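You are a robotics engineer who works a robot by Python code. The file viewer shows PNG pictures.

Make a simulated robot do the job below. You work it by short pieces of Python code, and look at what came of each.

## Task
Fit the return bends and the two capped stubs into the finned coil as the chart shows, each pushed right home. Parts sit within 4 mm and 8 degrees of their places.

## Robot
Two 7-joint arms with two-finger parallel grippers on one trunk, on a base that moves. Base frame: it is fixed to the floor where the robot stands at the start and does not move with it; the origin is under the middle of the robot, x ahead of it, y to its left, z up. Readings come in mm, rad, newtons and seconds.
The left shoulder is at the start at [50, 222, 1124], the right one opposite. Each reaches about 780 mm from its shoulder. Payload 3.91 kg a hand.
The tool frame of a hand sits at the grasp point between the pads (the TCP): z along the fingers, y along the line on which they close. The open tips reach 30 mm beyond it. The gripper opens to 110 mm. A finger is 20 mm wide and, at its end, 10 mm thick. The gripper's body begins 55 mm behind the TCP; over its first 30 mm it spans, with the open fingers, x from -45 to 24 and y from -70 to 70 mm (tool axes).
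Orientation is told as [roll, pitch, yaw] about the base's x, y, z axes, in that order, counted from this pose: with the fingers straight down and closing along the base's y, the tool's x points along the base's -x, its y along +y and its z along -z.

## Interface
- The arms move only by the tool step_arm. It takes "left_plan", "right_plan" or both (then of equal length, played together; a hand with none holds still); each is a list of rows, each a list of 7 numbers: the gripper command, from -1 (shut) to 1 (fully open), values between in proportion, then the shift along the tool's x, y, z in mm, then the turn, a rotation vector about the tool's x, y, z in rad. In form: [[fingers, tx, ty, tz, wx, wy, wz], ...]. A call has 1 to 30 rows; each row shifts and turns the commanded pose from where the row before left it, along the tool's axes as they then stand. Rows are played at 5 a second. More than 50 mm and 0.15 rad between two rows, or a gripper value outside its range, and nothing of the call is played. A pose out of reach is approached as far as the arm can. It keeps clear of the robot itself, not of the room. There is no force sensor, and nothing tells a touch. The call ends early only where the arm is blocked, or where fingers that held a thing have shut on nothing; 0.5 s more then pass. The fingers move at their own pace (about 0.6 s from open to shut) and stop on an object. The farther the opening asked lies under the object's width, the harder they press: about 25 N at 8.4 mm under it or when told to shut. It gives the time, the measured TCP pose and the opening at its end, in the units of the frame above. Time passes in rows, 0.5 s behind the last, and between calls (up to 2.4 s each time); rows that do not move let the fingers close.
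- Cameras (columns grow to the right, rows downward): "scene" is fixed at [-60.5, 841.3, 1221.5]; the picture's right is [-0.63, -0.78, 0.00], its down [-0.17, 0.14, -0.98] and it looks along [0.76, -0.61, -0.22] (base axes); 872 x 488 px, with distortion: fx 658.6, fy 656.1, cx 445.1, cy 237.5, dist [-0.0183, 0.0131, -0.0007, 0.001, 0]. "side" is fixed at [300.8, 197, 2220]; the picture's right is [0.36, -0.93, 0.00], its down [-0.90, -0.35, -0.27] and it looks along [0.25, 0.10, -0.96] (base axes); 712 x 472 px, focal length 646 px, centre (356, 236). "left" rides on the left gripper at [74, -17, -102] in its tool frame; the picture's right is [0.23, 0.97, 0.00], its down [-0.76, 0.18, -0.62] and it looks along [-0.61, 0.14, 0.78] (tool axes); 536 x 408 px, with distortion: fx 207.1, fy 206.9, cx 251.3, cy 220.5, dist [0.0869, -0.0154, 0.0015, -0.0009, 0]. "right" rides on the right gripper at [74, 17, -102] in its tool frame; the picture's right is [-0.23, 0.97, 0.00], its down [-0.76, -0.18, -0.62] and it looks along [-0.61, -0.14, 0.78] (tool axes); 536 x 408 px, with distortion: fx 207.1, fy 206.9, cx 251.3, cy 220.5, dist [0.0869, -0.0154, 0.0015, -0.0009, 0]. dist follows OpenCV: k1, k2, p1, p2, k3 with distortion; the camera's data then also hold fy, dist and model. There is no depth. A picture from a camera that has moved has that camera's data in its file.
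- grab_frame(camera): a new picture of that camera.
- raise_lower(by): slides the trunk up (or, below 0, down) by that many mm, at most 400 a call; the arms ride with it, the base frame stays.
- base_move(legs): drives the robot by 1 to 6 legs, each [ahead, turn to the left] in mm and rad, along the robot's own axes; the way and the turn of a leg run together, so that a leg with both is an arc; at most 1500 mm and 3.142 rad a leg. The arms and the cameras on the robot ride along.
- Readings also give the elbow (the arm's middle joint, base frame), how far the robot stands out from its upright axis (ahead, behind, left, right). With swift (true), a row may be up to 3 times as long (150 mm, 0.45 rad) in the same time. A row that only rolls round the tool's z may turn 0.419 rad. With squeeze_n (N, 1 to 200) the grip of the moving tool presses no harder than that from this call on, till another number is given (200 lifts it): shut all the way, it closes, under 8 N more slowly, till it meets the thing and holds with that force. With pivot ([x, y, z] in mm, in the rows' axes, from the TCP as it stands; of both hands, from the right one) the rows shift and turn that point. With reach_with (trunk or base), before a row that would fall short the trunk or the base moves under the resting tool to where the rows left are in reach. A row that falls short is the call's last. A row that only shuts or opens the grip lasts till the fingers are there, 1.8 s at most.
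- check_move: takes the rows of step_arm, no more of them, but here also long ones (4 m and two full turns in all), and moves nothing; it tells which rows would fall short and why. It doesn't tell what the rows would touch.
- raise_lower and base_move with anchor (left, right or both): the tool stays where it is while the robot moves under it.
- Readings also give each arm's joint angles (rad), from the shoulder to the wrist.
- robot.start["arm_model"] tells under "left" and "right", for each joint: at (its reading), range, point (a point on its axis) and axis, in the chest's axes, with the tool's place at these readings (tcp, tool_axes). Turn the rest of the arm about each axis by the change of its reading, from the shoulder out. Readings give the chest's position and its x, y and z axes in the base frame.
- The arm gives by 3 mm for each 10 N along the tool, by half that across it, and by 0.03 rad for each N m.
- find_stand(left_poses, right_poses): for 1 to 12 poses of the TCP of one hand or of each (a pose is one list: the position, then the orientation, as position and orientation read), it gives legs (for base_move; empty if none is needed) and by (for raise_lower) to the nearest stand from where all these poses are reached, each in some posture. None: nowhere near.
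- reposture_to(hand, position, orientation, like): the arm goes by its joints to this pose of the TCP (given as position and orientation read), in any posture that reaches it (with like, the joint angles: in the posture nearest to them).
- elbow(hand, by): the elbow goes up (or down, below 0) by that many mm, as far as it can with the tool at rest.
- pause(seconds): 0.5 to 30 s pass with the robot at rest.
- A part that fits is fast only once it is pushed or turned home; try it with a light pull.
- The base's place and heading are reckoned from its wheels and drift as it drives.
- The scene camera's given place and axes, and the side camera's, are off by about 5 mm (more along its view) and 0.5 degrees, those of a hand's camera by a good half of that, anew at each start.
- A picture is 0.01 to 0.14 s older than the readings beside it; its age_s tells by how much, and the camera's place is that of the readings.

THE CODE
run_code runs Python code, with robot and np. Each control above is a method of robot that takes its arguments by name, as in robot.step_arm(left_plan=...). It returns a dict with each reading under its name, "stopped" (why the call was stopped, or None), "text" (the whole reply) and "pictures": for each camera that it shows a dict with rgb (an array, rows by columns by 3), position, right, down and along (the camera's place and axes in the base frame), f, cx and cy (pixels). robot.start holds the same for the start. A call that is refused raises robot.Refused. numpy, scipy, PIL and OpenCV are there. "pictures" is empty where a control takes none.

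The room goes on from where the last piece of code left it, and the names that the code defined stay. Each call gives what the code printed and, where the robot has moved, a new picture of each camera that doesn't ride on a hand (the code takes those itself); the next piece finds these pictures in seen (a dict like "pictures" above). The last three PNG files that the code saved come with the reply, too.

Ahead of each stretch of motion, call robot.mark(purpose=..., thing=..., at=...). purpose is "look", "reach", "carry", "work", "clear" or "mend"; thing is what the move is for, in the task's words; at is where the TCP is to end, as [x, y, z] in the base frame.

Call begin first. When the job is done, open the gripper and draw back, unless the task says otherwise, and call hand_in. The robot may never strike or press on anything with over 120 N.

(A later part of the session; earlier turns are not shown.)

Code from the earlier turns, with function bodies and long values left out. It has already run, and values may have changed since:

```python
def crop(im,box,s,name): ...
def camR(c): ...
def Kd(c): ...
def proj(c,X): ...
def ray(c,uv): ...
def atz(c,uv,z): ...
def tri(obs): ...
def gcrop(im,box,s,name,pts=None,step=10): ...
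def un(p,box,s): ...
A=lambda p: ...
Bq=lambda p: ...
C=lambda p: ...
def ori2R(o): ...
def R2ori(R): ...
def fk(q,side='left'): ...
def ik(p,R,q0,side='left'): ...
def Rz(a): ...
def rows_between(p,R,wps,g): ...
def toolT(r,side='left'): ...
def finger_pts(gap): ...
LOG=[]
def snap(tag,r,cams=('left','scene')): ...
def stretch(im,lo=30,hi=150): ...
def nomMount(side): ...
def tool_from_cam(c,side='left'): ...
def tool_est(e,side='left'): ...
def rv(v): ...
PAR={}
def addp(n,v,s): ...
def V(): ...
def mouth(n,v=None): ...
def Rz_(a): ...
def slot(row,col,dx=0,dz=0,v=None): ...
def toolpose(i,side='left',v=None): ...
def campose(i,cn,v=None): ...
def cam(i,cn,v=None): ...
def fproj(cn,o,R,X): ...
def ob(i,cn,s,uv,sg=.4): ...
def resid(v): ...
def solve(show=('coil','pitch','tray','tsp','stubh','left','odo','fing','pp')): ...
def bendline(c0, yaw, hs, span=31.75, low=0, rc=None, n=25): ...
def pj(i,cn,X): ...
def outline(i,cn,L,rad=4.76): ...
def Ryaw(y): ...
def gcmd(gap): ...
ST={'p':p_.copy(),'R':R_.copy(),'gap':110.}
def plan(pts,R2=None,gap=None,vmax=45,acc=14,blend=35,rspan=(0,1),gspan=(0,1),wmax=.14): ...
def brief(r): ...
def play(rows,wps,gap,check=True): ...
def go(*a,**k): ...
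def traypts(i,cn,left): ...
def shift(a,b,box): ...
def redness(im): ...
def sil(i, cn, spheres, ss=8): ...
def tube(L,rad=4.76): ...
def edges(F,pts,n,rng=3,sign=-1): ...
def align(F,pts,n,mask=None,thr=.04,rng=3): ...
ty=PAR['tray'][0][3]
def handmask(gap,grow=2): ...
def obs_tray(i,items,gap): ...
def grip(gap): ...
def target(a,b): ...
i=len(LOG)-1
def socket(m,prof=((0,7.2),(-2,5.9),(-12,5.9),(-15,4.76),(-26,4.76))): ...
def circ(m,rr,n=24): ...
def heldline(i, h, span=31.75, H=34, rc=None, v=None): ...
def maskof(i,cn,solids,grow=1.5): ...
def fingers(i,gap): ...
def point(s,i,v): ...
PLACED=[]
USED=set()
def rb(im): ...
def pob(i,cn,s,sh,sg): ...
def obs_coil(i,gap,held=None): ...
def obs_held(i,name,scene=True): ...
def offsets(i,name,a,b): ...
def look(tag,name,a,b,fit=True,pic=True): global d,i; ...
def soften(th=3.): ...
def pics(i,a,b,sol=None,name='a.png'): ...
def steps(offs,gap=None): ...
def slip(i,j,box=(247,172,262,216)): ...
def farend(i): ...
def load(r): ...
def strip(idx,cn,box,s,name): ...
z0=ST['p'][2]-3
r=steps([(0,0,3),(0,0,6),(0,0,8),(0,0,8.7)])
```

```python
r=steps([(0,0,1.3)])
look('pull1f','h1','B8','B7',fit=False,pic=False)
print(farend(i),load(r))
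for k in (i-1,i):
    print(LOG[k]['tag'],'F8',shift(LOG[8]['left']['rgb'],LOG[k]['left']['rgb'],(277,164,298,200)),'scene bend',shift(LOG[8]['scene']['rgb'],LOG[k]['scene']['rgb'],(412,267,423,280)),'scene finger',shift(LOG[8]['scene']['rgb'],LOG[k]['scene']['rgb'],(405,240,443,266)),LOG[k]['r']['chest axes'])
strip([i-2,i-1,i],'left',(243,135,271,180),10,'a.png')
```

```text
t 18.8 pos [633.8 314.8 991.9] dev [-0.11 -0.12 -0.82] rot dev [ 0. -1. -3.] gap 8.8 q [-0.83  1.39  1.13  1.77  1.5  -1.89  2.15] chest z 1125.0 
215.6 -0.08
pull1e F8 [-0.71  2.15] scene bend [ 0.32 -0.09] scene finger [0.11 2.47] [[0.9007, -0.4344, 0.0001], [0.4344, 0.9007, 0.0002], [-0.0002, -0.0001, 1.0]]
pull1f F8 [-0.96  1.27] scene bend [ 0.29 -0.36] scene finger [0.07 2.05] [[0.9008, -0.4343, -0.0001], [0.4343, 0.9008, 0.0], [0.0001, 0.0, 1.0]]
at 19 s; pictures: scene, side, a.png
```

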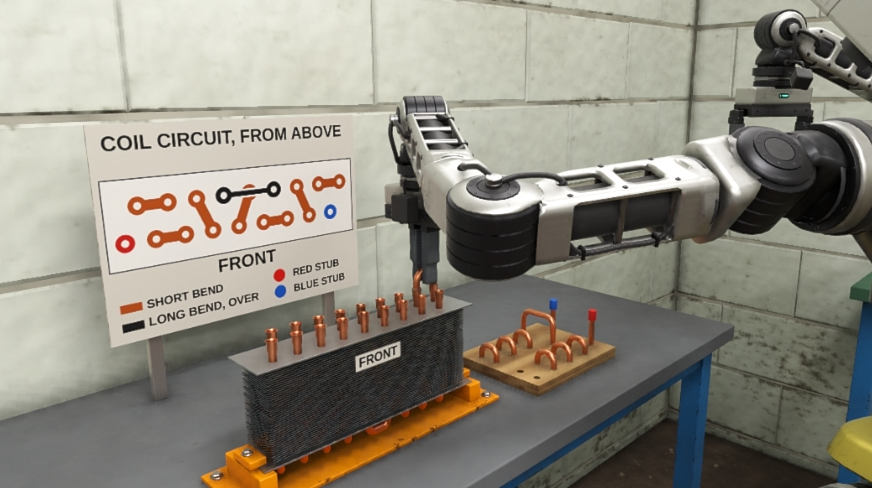

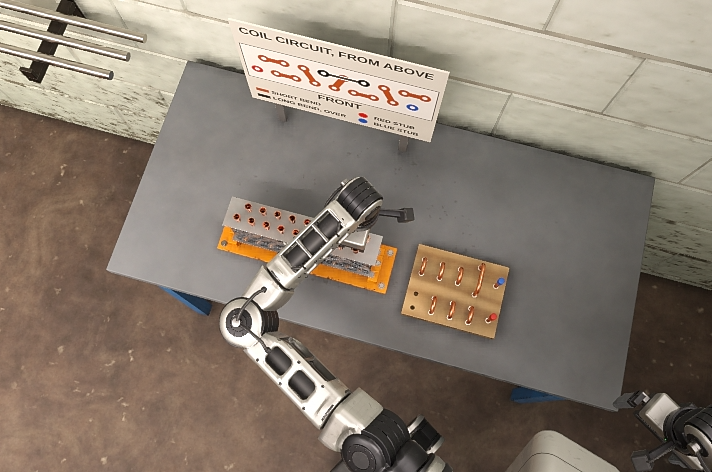

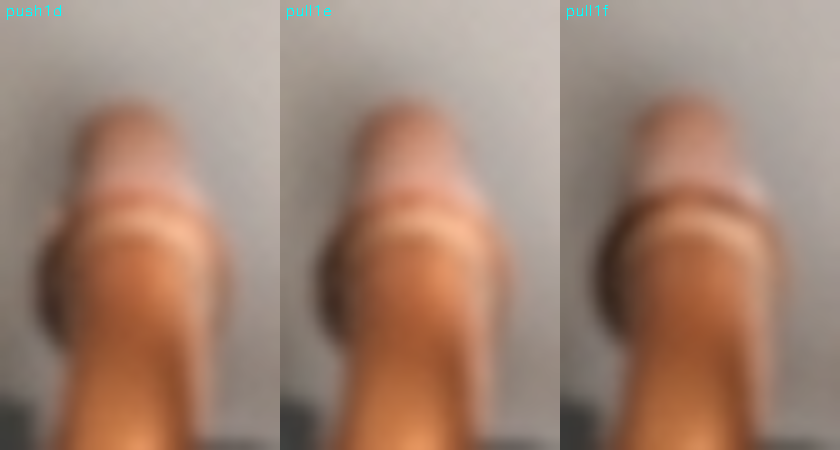

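```python
def report(ref,ks,hb,sb,fb):
    for k in ks:
        try: print(LOG[k]['tag'],'cmd z %.1f'%LOG[k]['cmd'][2],'z %.1f'%tool_est(LOG[k])[0][2],'load',load(LOG[k]['r']),'far',farend(k),'hand',shift(LOG[ref]['left']['rgb'],LOG[k]['left']['rgb'],hb),'scene bend',shift(LOG[ref]['scene']['rgb'],LOG[k]['scene']['rgb'],sb),'scene finger',shift(LOG[ref]['scene']['rgb'],LOG[k]['scene']['rgb'],fb))
        except Exception as ex: print(k,'ecc failed')
r=steps([(0,0,1.3)])
look('pull1g','h1','B8','B7',fit=False,pic=False)
report(8,range(7,i+1),(277,164,298,200),(412,267,423,280),(405,240,443,266))
strip([i-3,i-2,i-1,i],'left',(243,135,271,180),10,'a.png')
```

```text
t 19.5 pos [633.5 315.5 993.5] dev [-0.41  0.58 -0.52] rot dev [-1.  1. -4.] gap 8.8 q [-0.83  1.39  1.14  1.76  1.51 -1.89  2.15] chest z 1125.1 
push1 cmd z 990.2 z 995.9 load 1.05 far 212.2 hand [-0.07 -0.19] scene bend [-0.05 -0.18] scene finger [-0.21 -0.22]
push1b cmd z 985.2 z 996.1 load 1.96 far 212.2 hand [ 0. -0.] scene bend [-0.  0.] scene finger [-0.  0.]
pull1 cmd z 988.2 z 995.9 load 1.35 far 212.4 hand [-0.15  0.07] scene bend [ 0.05 -0.15] scene finger [-0.05 -0.16]
pull1b cmd z 994.7 z 995.9 load -0.08 far 212.4 hand [-0.18 -0.29] scene bend [-0.08 -0.16] scene finger [-0.29 -0.24]
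pull1c cmd z 997.7 z 998.1 load 0.0 far 212.5 hand [-0.48 -2.09] scene bend [-0.29 -1.64] scene finger [-0.43 -1.87]
push1d cmd z 982.7 z 991.6 load 1.55 far 215.3 hand [-0.61  2.27] scene bend [0.31 0.07] scene finger [0.36 2.71]
pull1e cmd z 991.4 z 992.0 load 0.22 far 215.5 hand [-0.71  2.15] scene bend [ 0.32 -0.09] scene finger [0.11 2.47]
pull1f cmd z 992.7 z 992.3 load -0.08 far 215.6 hand [-0.96  1.27] scene bend [ 0.29 -0.36] scene finger [0.07 2.05]
pull1g cmd z 994.0 z 994.3 load 0.06 far 215.3 hand [-0.8   0.33] scene bend [-0.33 -0.83] scene finger [-0.21  1.17]
at 19 s; pictures: scene, side, a.png
```

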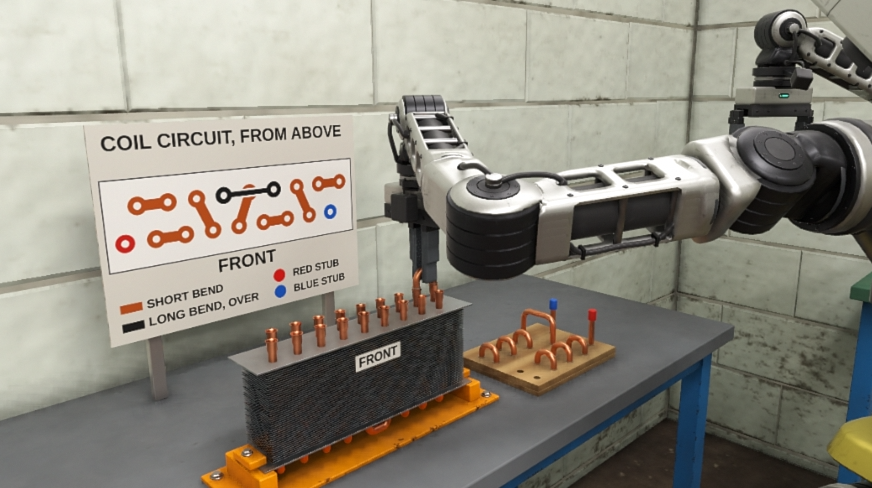

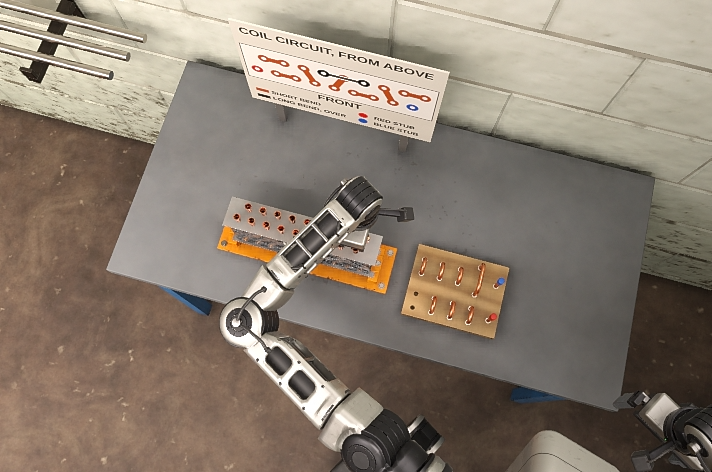

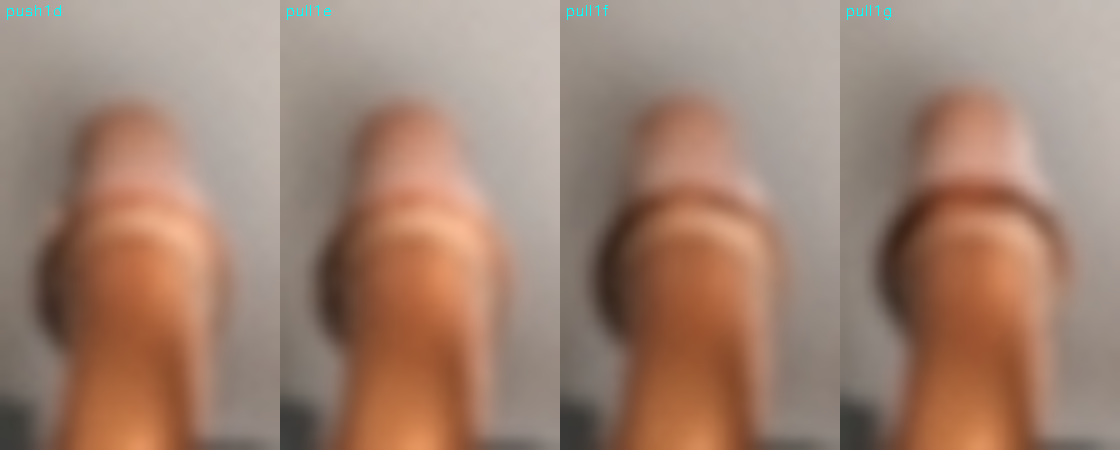

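```python
def seq(items):
    # items: (offset from the present aim, gap)
    wps=[(ST['p']+np.array(o,float),ST['R']) for o,g in items]; rows=rows_between(ST['p'],ST['R'],wps,0)
    for r_,(o,g) in zip(rows,items): r_[0]=gcmd(g)
    return play(rows,wps,items[-1][1])
robot.mark(purpose='work',thing='short return bend',at=[634,315,1012])
r=seq([((0,0,-3.5),0),((0,0,-3.5),0),((0,0,-3.5),17),((0,0,4),17),((0,0,16),17),((0,0,23),17),((0,0,23.2),17),((0,0,23.2),0)])
look('free1','h1','B8','B7',fit=False); iF=i
strip([8,i],'scene',(400,245,450,302),10,'b.png')
```

```text
t 21.6 pos [ 635.2  315.6 1018. ] dev [1.29 0.68 0.78] rot dev [-0. -0. -4.] gap 0.0 q [-0.79  1.42  1.16  1.74  1.52 -1.95  2.15] chest z 1125.1
at 22 s; pictures: scene, side, a.png, b.png
```

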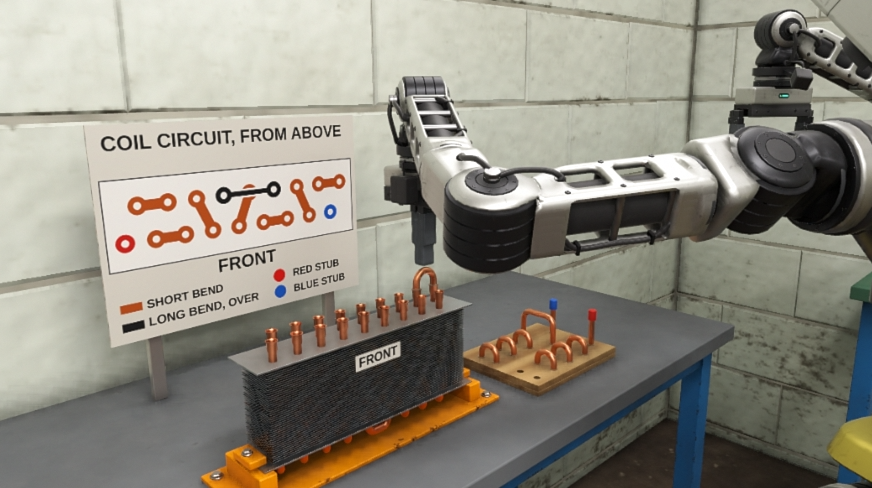

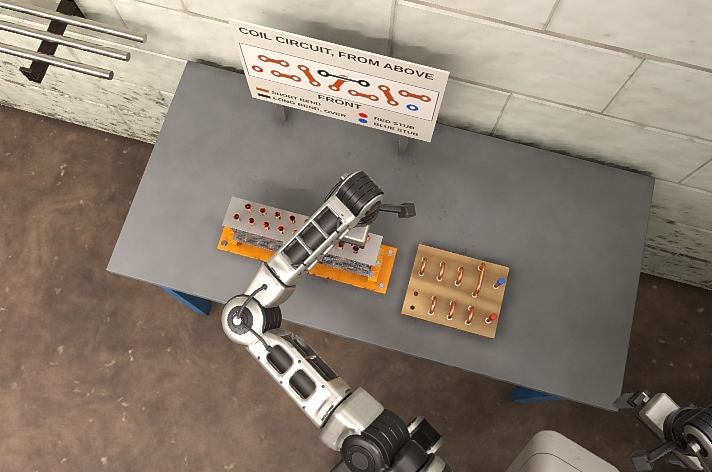

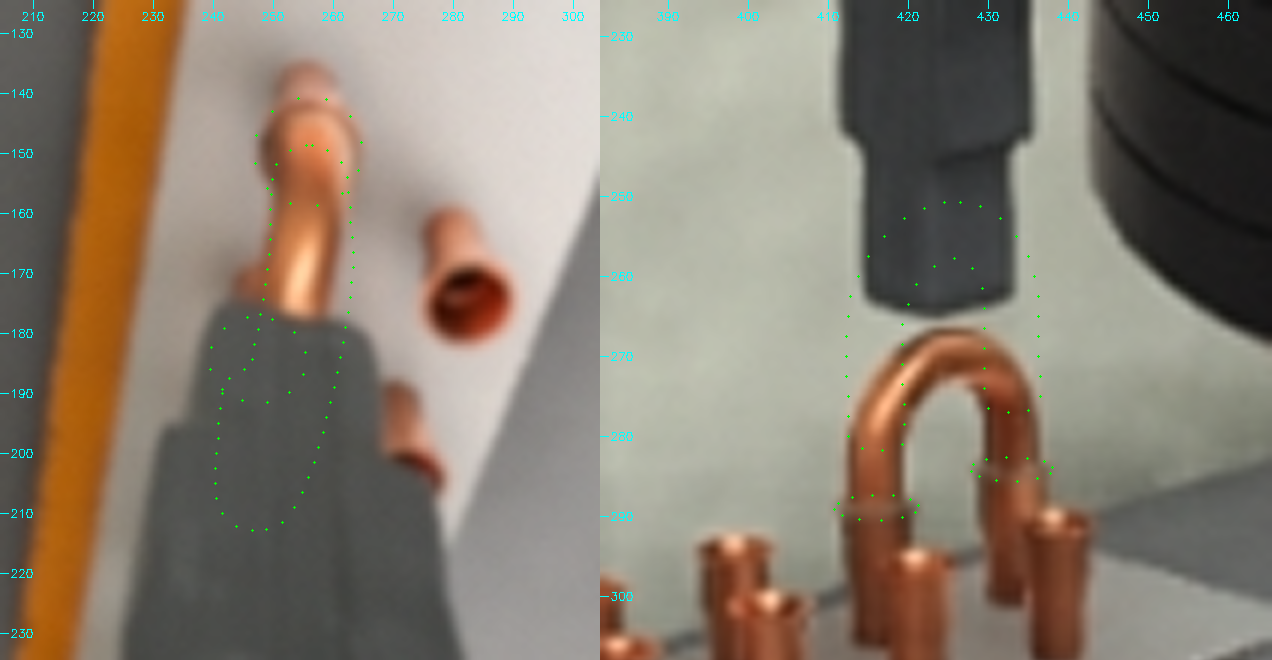

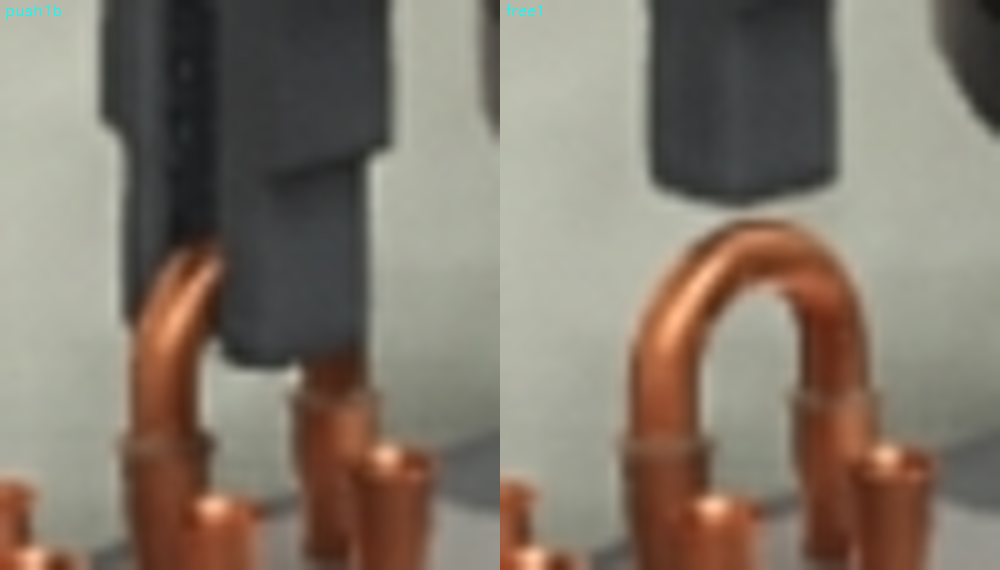

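```python
r=steps([(0,-.5,-z) for z in(4,7.5,11,14.5,18,21,23.5)])
look('top1','h1','B8','B7',fit=False,pic=False); print(load(r))
print(shift(LOG[iF]['scene']['rgb'],LOG[i]['scene']['rgb'],(410,272,440,283)))
strip([iF,i],'scene',(400,245,450,302),12,'b.png')
```

```text
t 23.2 pos [ 633.6  313.5 1010.9] dev [-0.31 -0.92 17.18] rot dev [  6. -19.  -5.] gap 0.0 q [-0.79  1.4   1.15  1.76  1.5  -1.93  2.15] chest z 1123.6 
3.54
[0.21 0.15]
at 23 s; pictures: scene, side, b.png
```

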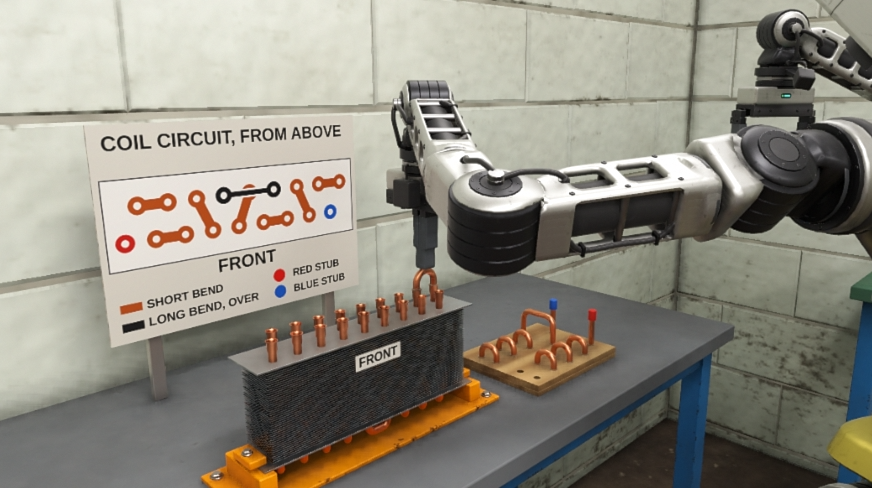

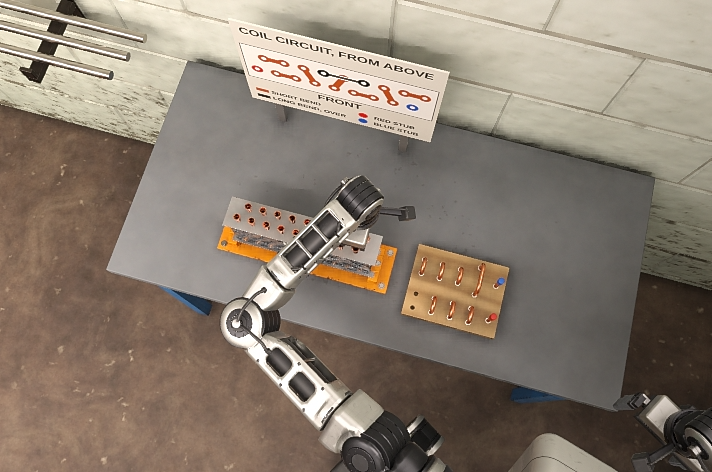

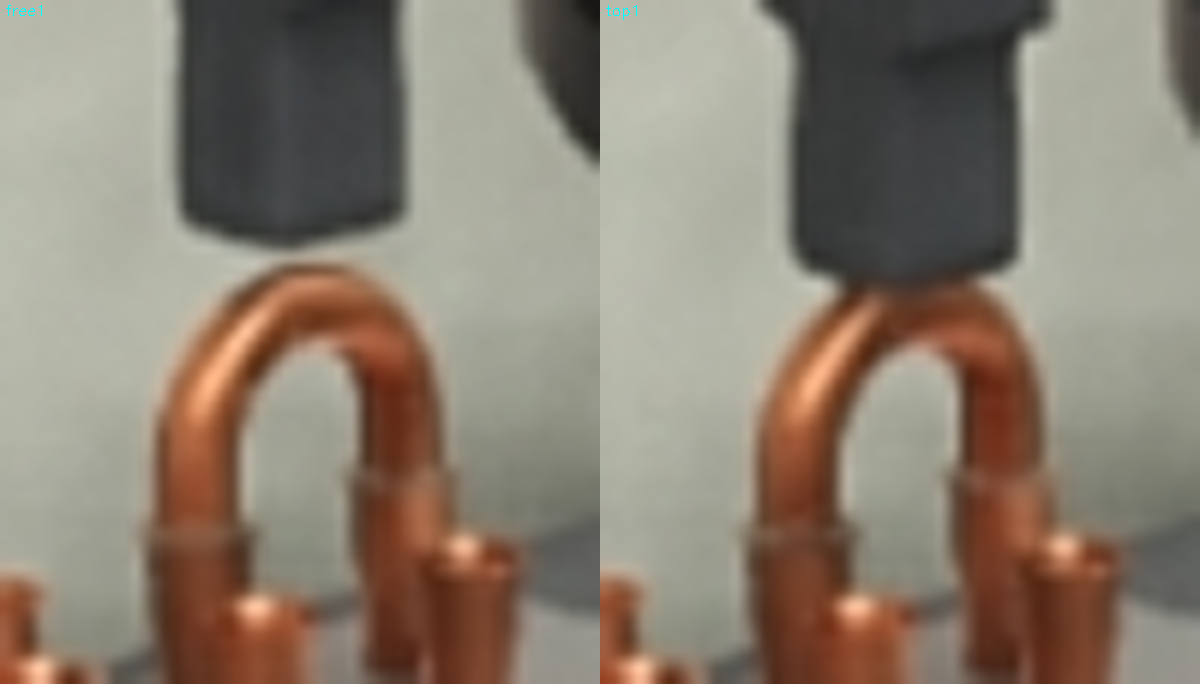

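```python
r=seq([((0,0,7),0),((0,0,15),0),((0,0,21),0),((0,0,21),17),((0,0,14),17),((0,0,6),17),((0,0,1),17),((0,0,.9),17),((0,0,.9),0)])
look('regrip1','h1','B8','B7',fit=False,pic=False)
r=steps([(0,0,1.2),(0,0,2.4)])
look('pull1h','h1','B8','B7',fit=False,pic=False)
report(8,[i-1,i],(277,164,298,200),(412,267,423,280),(405,240,443,266))
strip([i-1,i],'left',(243,135,271,180),10,'a.png')
```

```text
t 25.6 pos [634.8 313.9 995. ] dev [ 0.89 -0.52  0.38] rot dev [-3. -0. -4.] gap 8.9 q [-0.79  1.39  1.11  1.76  1.5  -1.9   2.15] chest z 1125.4 
t 26.3 pos [635.5 314.9 996.3] dev [ 1.59  0.48 -0.72] rot dev [-3. -0. -4.] gap 8.9 q [-0.78  1.39  1.11  1.76  1.51 -1.91  2.15] chest z 1125.4 
regrip1 cmd z 994.6 z 996.1 load 0.0 far 213.6 hand [-1.21  0.75] scene bend [ 0.5 -0.8] scene finger [ 0.28 -0.21]
pull1h cmd z 997.0 z 997.5 load 0.0 far 214.1 hand [-1.73 -0.67] scene bend [ 0.53 -2.69] scene finger [ 0.25 -2.06]
at 26 s; pictures: scene, side, a.png
```

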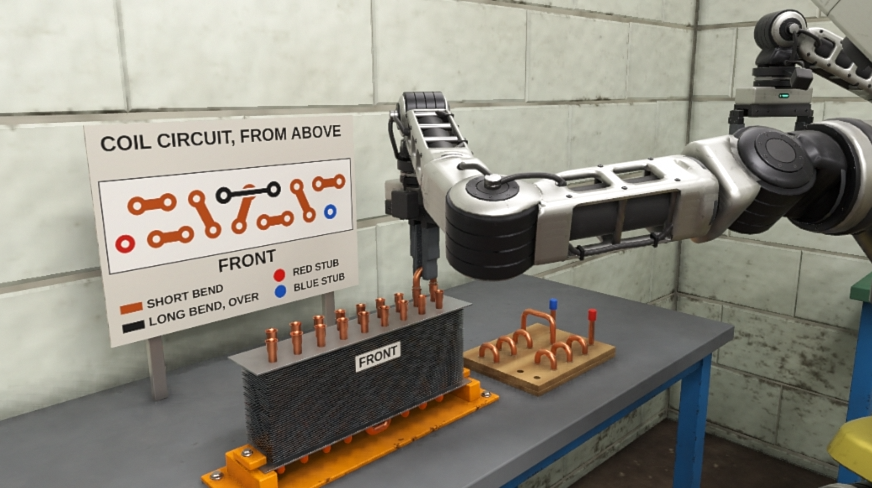

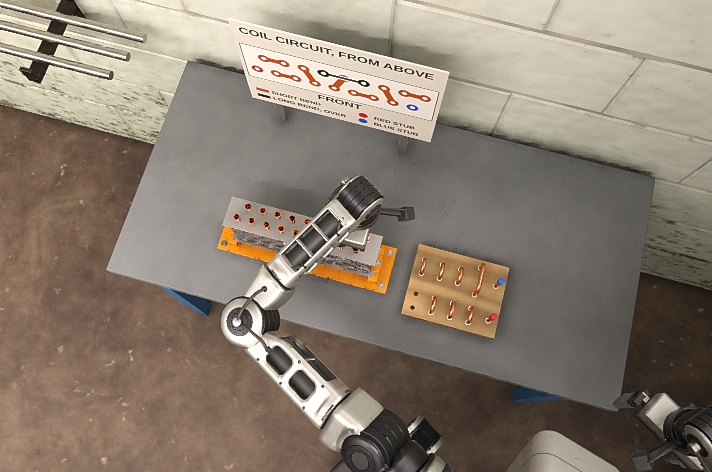

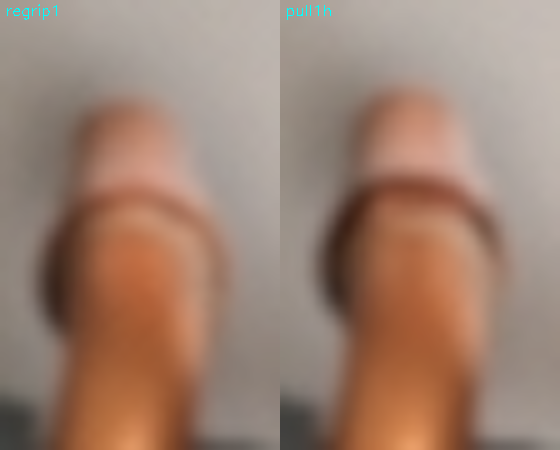

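```python
robot.mark(purpose='work',thing='short return bend',at=[634,315,995])
r=steps([(0,0,8),(0,0,24),(0,0,38),(0,0,42),(0,.2,34),(0,.3,20),(0,.3,12),(0,.3,7),(0,.3,3),(0,.3,-1),(0,.3,-5),(0,.3,-8)])
look('push1i','h1','B8','B7',fit=False)
report(8,[i],(277,164,298,200),(412,267,423,280),(405,240,443,266))
# reach test of the rest of the job from this posture
JOB=[((0,1),'F7','B6'),((0,2),'F6','F5'),((0,3),'F4','B4'),((1,0),'F3','B2'),((1,1),'B1','B0'),((1,2),'F2','F1'),((1,3),'B5','B3')]
for rc,a,b in JOB:
    T,yw=target(a,b); G=slot(*rc,0,40)
    wps=[(ST['p']+[0,0,40],ST['R']),(np.r_[G[:2],1020],Ryaw(ty)),(G,Ryaw(ty)),(np.r_[G[:2],1020],Ryaw(ty)),(np.r_[T[:2],1050],Ryaw(yw)),(np.r_[T[:2],990],Ryaw(yw))]
    print(a,b,round(np.degrees(yw)),robot.check_move(left_plan=rows_between(ST['p'],ST['R'],wps,-1))['text'])
```

```text
t 28.9 pos [634.1 313.4 995.6] dev [ 0.19 -1.32  6.58] rot dev [-1. -8. -5.] gap 8.9 q [-0.81  1.39  1.13  1.77  1.5  -1.89  2.15] chest z 1125.4 
push1i cmd z 989.0 z 995.7 load 0.97 far 213.8 hand [-1.64  0.84] scene bend [ 0.7 -0.6] scene finger [0.61 0.03]
F7 B6 36 left hand would fall short: row 5 (row 5: joint 1, 6 at its end (1 is at the shoulder); short by 34.0 mm and 0.07 rad; another posture of the arm reaches the last pose; with reach_with the robot looks for a place from which the rows are in reach)
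F6 F5 96 left hand would fall short: row 5 (row 5: joint 1, 6 at its end (1 is at the shoulder); short by 76.0 mm and 0.367 rad; another posture of the arm reaches the last pose; with reach_with the robot looks for a place from which the rows are in reach)
F4 B4 -24 left hand would fall short: row 5 (row 5: joint 1, 6 at its end (1 is at the shoulder); short by 109.0 mm and 0.14 rad; another posture of the arm reaches the last pose; with reach_with the robot looks for a place from which the rows are in reach)
F3 B2 36 left hand would fall short: row 5 (row 5: joint 1, 6 at its end (1 is at the shoulder); short by 102.0 mm and 0.175 rad; another posture of the arm reaches the last pose; with reach_with the robot looks for a place from which the rows are in reach)
B1 B0 96 left hand would fall short: row 5 (row 5: joint 1, 6 at its end (1 is at the shoulder); short by 125.0 mm and 0.489 rad; another posture of the arm reaches the last pose; with reach_with the robot looks for a place from which the rows are in reach)
F2 F1 96 every row is in reach
B5 B3 96 left hand would fall short: row 5 (row 5: joint 1, 6 at its end (1 is at the shoulder); short by 58.0 mm and 0.227 rad; another posture of the arm reaches the last pose; with reach_with the robot looks for a place from which the rows are in reach)
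at 29 s; pictures: scene, side, a.png
```

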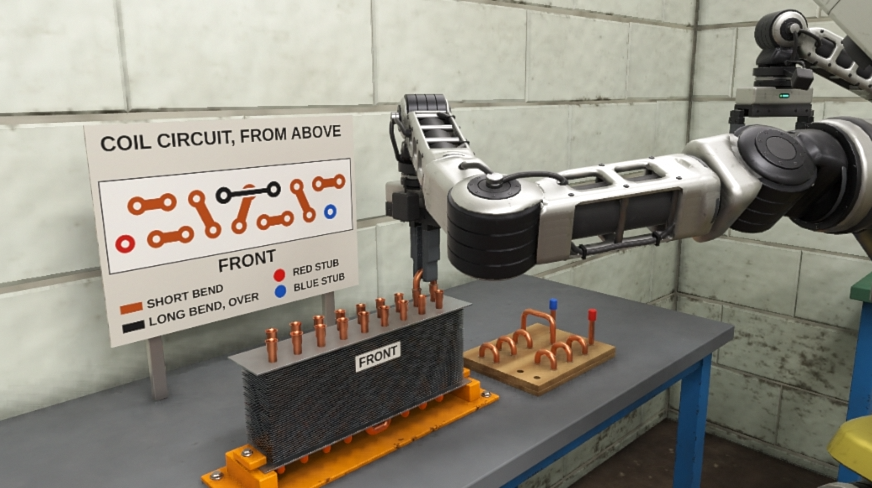

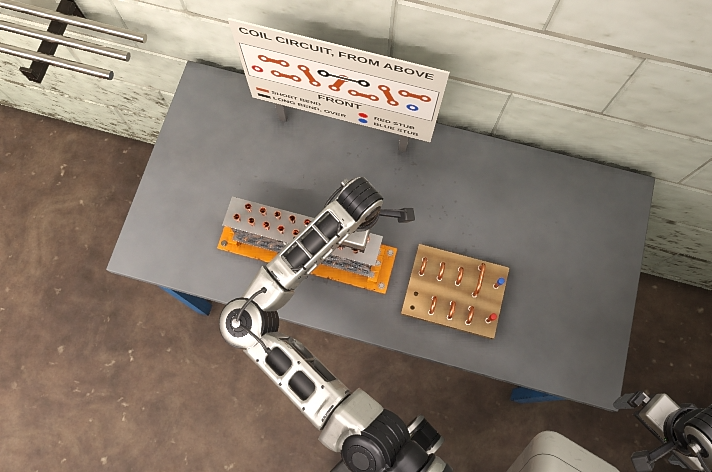

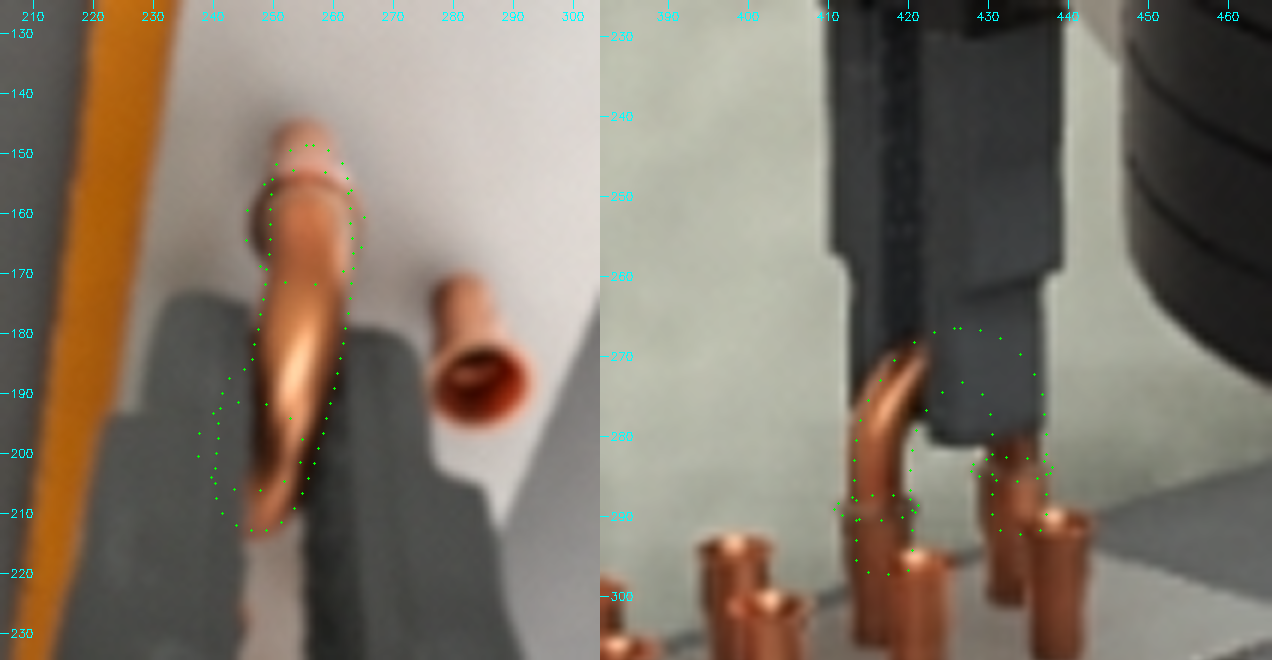

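```python
def chk(wps,dz=0):
    wps=[(p-[0,0,dz],R) for p,R in wps]
    return robot.check_move(left_plan=rows_between(ST['p'],ST['R'],wps,-1))['text'][:135]
for dz in(60,90,110):
    print('dz',dz)
    for rc,a,b in JOB+[((1,4),'F8',None),((0,4),'F0',None)]:
        T,yw=target(a,b) if b else (mouth(a),ty); up=0 if rc[1]<3 or rc==(0,3) else (22 if b else 35); G=slot(*rc,0,40+up)
        wps=[(ST['p']+[0,0,30],ST['R']),(np.r_[G[:2],1000],Ryaw(ty)),(G,Ryaw(ty)),(np.r_[G[:2],1020],Ryaw(ty)),(np.r_[T[:2],1055+up],Ryaw(yw)),(np.r_[T[:2],985+up],Ryaw(yw))]
        print('  ',a,b,chk(wps,dz))
# own model: does nearest-posture IK mimic the arm?
ch=np.array(ST['r']['chest position']); CH=np.array(ST['r']['chest axes']).T
def sim(q,wps,dz=0):
    for p,R in wps: q,e=ik(CH.T@(p-ch-[0,0,dz]),CH.T@R,q)
    return q,round(e,1),CH@fk(q)[2][3]+ch+[0,0,dz]
sv=dict(ST); ST['p'],ST['R']=toolpose(3); T,yw=target('B8','B7'); p0=ST['p']
_,wps,_=plan([[p0[0],p0[1],1045],[T[0],T[1],1045],[T[0],T[1],1024]],Ryaw(yw),blend=[80,21],rspan=(.12,.95),vmax=15); ST.update(sv)
print(sim(np.array(LOG[3]['r']['left_joint angles']),wps),LOG[5]['r']['left_joint angles'])
```

```text
dz 60
   F7 B6 every row is in reach
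   F6 F5 every row is in reach
   F4 B4 every row is in reach
   F3 B2 every row is in reach
   B1 B0 every row is in reach
   F2 F1 every row is in reach
   B5 B3 every row is in reach
   F8 None left hand would fall short: row 3 (row 3: joint 1, 2 at its end (1 is at the shoulder); short by 12.0 mm and 0.0 rad; another posture o
   F0 None every row is in reach
dz 90
   F7 B6 every row is in reach
   F6 F5 every row is in reach
   F4 B4 left hand would fall short: row 3 (row 3: joint 1, 2 at its end (1 is at the shoulder); short by 21.0 mm and 0.0 rad; another posture o
   F3 B2 every row is in reach
   B1 B0 left hand would fall short: row 3 (row 3: joint 1, 2 at its end (1 is at the shoulder); short by 4.0 mm and 0.0 rad; another posture of
   F2 F1 left hand would fall short: row 3 (row 3: joint 1, 2 at its end (1 is at the shoulder); short by 19.0 mm and 0.0 rad; another posture o
   B5 B3 left hand would fall short: row 3 (row 3: joint 1, 2 at its end (1 is at the shoulder); short by 19.0 mm and 0.0 rad; another posture o
   F8 None left hand would fall short: row 3 (row 3: joint 1, 2 at its end (1 is at the shoulder); short by 41.0 mm and 0.0 rad; another posture o
   F0 None left hand would fall short: row 3 (row 3: joint 1, 2 at its end (1 is at the shoulder); short by 17.0 mm and 0.0 rad; another posture o
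dz 110
   F7 B6 left hand would fall short: row 3 (row 3: joint 1, 2 at its end (1 is at the shoulder); short by 6.0 mm and 0.0 rad; another posture of
   F6 F5 left hand would fall short: row 3 (row 3: joint 1, 2 at its end (1 is at the shoulder); short by 20.0 mm and 0.0 rad; another posture o
   F4 B4 left hand would fall short: row 3 (row 3: joint 1, 2 at its end (1 is at the shoulder); short by 42.0 mm and 0.0 rad; another posture o
   F3 B2 left hand would fall short: row 3 (row 3: joint 1 at its end (1 is at the shoulder); short by 14.0 mm and 0.0 rad; another posture of t
   B1 B0 left hand would fall short: row 3 (row 3: joint 1, 2 at its end (1 is at the shoulder); short by 24.0 mm and 0.0 rad; another posture o
   F2 F1 left hand would fall short: row 3 (row 3: joint 1, 2 at its end (1 is at the shoulder); short by 39.0 mm and 0.0 rad; another posture o
   B5 B3 left hand would fall short: row 3 (row 3: joint 1, 2 at its end (1 is at the shoulder); short by 40.0 mm and 0.0 rad; another posture o
   F8 None left hand would fall short: row 3, 4 (row 3: joint 1, 2 at its end (1 is at the shoulder); short by 63.0 mm and 0.0 rad; another postur
   F0 None left hand would fall short: row 3 (row 3: joint 1, 2 at its end (1 is at the shoulder); short by 37.0 mm and 0.0 rad; another posture o
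(array([ 0.56,  1.91, -0.55,  1.74,  1.86, -1.56,  2.1 ]), np.float64(0.0), array([ 364.43,  417.74, 1210.95])) [-0.836, 1.424, 1.229, 1.751, 1.536, -1.963, 2.162]
at 29 s; pictures: scene, side
```

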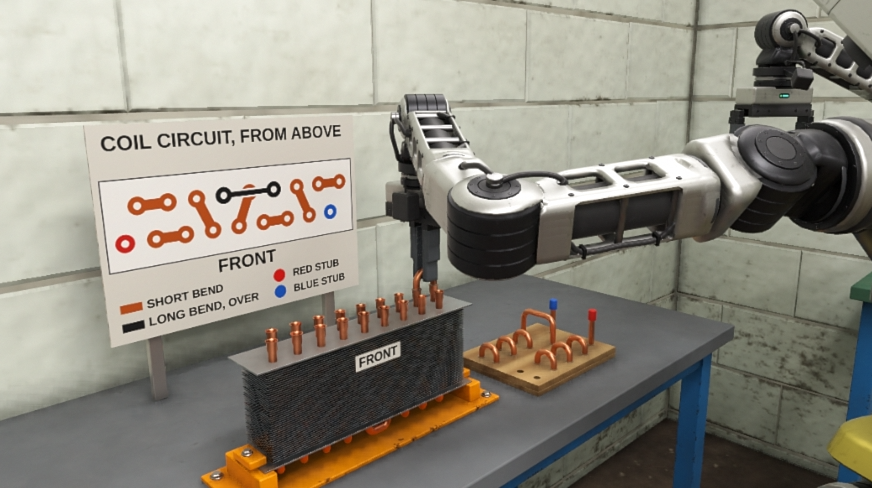

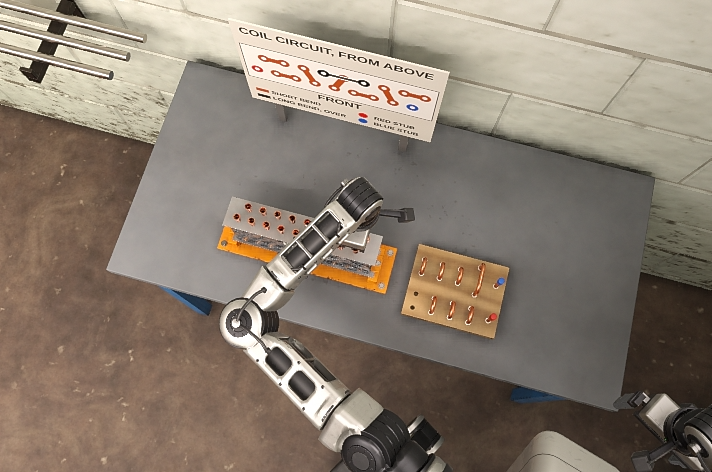

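```python
for dz in(45,):
    for rc,a,b in JOB+[((1,4),'F8',None),((0,4),'F0',None)]:
        T,yw=target(a,b) if b else (mouth(a),ty); up=0 if rc[1]<3 or rc==(0,3) else (22 if b else 35); G=slot(*rc,0,40+up)
        wps=[(ST['p']+[0,0,45],ST['R']),(np.r_[G[:2],1000],Ryaw(ty)),(G,Ryaw(ty)),(np.r_[G[:2],1020],Ryaw(ty)),(np.r_[T[:2],1055+up],Ryaw(yw)),(np.r_[T[:2],985+up],Ryaw(yw))]
        print('  ',a,b,chk(wps,dz),'| direct',chk([(np.r_[T[:2],1030+up],Ryaw(yw))],dz))
```

```text
F7 B6 every row is in reach | direct every row is in reach
   F6 F5 every row is in reach | direct every row is in reach
   F4 B4 every row is in reach | direct every row is in reach
   F3 B2 every row is in reach | direct every row is in reach
   B1 B0 every row is in reach | direct every row is in reach
   F2 F1 every row is in reach | direct every row is in reach
   B5 B3 every row is in reach | direct every row is in reach
   F8 None every row is in reach | direct every row is in reach
   F0 None left hand would fall short: row 5 (row 5: joint 1, 6 at its end (1 is at the shoulder); short by 168.0 mm and 0.0 rad; another posture  | direct every row is in reach
at 29 s; pictures: scene, side
```

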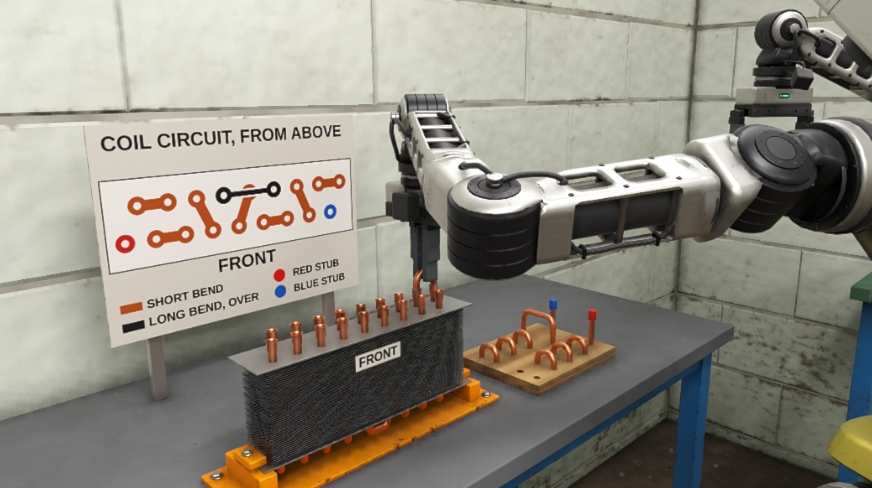

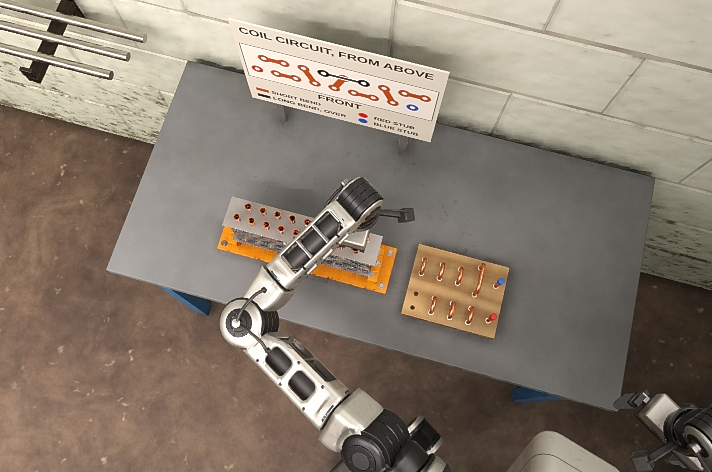

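```python
def placed(a,b,H=34,rc=None):
    T,yw=target(a,b); span=np.linalg.norm(mouth(a)-mouth(b))
    PLACED.extend(tube(bendline(T,yw,H-10.4,span,rc=rc))); USED.update((a,b))
robot.mark(purpose='clear',thing='short return bend',at=[634,315,1040])
r=seq([((0,0,4),0),((0,0,4),18)])
z_=r['chest position'][2]
r=robot.raise_lower(by=45); ST['p']=ST['p']+[0,0,45]; ST['r']=r; brief(r); print(r['trunk travel left (down, up)'])
placed('B8','B7'); LEFT=[(0,1),(0,2),(0,3),(1,0),(1,1),(1,2),(1,3)]
d=snap('up1',r); i=len(LOG)-1; d['cmd']=ST['p'].copy(); obs_coil(i,18); pics(i,'B8','B7',PLACED)
ty=PAR['tray'][0][3]; G=slot(0,1,0,40)
robot.mark(purpose='reach',thing='short return bend on the tray',at=G.round(1).tolist())
r=go([[G[0],G[1],ST['p'][2]],G+[0,0,26]],Ryaw(ty),gap=22,blend=110,rspan=(0,.85),gspan=(0,.01))
d=snap('pre2',r); i=len(LOG)-1; d['cmd']=ST['p'].copy(); obs_tray(i,LEFT,22); solve(show=('coil','tray',f'n{i}left'))
print('dev',toolpose(i-1)[0]-LOG[i-1]['cmd'],toolpose(i)[0]-ST['p'],R2ori(toolpose(i)[1])*1000)
gcrop(d['left']['rgb'],(130,100,330,270),4,'b.png',traypts(i,'left',LEFT[:-1]))
```

```text
t 29.8 pos [633.7 315.9 992.6] dev [-0.21  1.18 -0.42] rot dev [-0.  4. -3.] gap 17.7 q [-0.81  1.39  1.12  1.76  1.5  -1.89  2.15] chest z 1124.9 
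t 30.9 pos [ 635.4  316.3 1037.4] dev [ 1.49  1.58 -0.62] rot dev [-0.  4. -3.] gap 17.7 q [-0.85  1.39  1.15  1.76  1.51 -1.89  2.15] chest z 1168.7 
[-411.0, 71.0]
mouths F4[-0.28  0.74](0.55) F8[-0.39  0.82](1.00)
t 34.6 pos [584.6 121.  864.4] dev [-0.11  0.87 -0.61] rot dev [-1. -1. -1.] gap 21.7 q [-0.96  2.03  0.39  2.07  1.51 -0.91  1.37] chest z 1169.0 
(0, 1) [-0.83 -0.85] [0.18 1.   0.33]
(0, 2) [-0.85 -0.25] [0.03 0.99 0.37]
(0, 3) [-1.04 -0.65] [-0.27  1.    0.38]
coil [580.9604, 564.4571, 954.1943, 0.1018] +- [0.6447, 0.3531, 0.5923, 0.0022]
tray [580.3401, 161.8682, 798.9317, 0.1022] +- [0.3288, 0.2555, 0.659, 0.0018]
n22left [0.1165, 0.5415, 0.0488, 0.0002, -0.0, -0.0001] +- [0.2849, 0.2528, 0.3387, 0.001, 0.001, 0.001]
rms 0.4935521400708413
dev [ 0.02  1.43 -0.29] [-0.11  1.38  0.33] [ -0.51  -1.72 100.3 ]
at 35 s; pictures: scene, side, a.png, b.png
```

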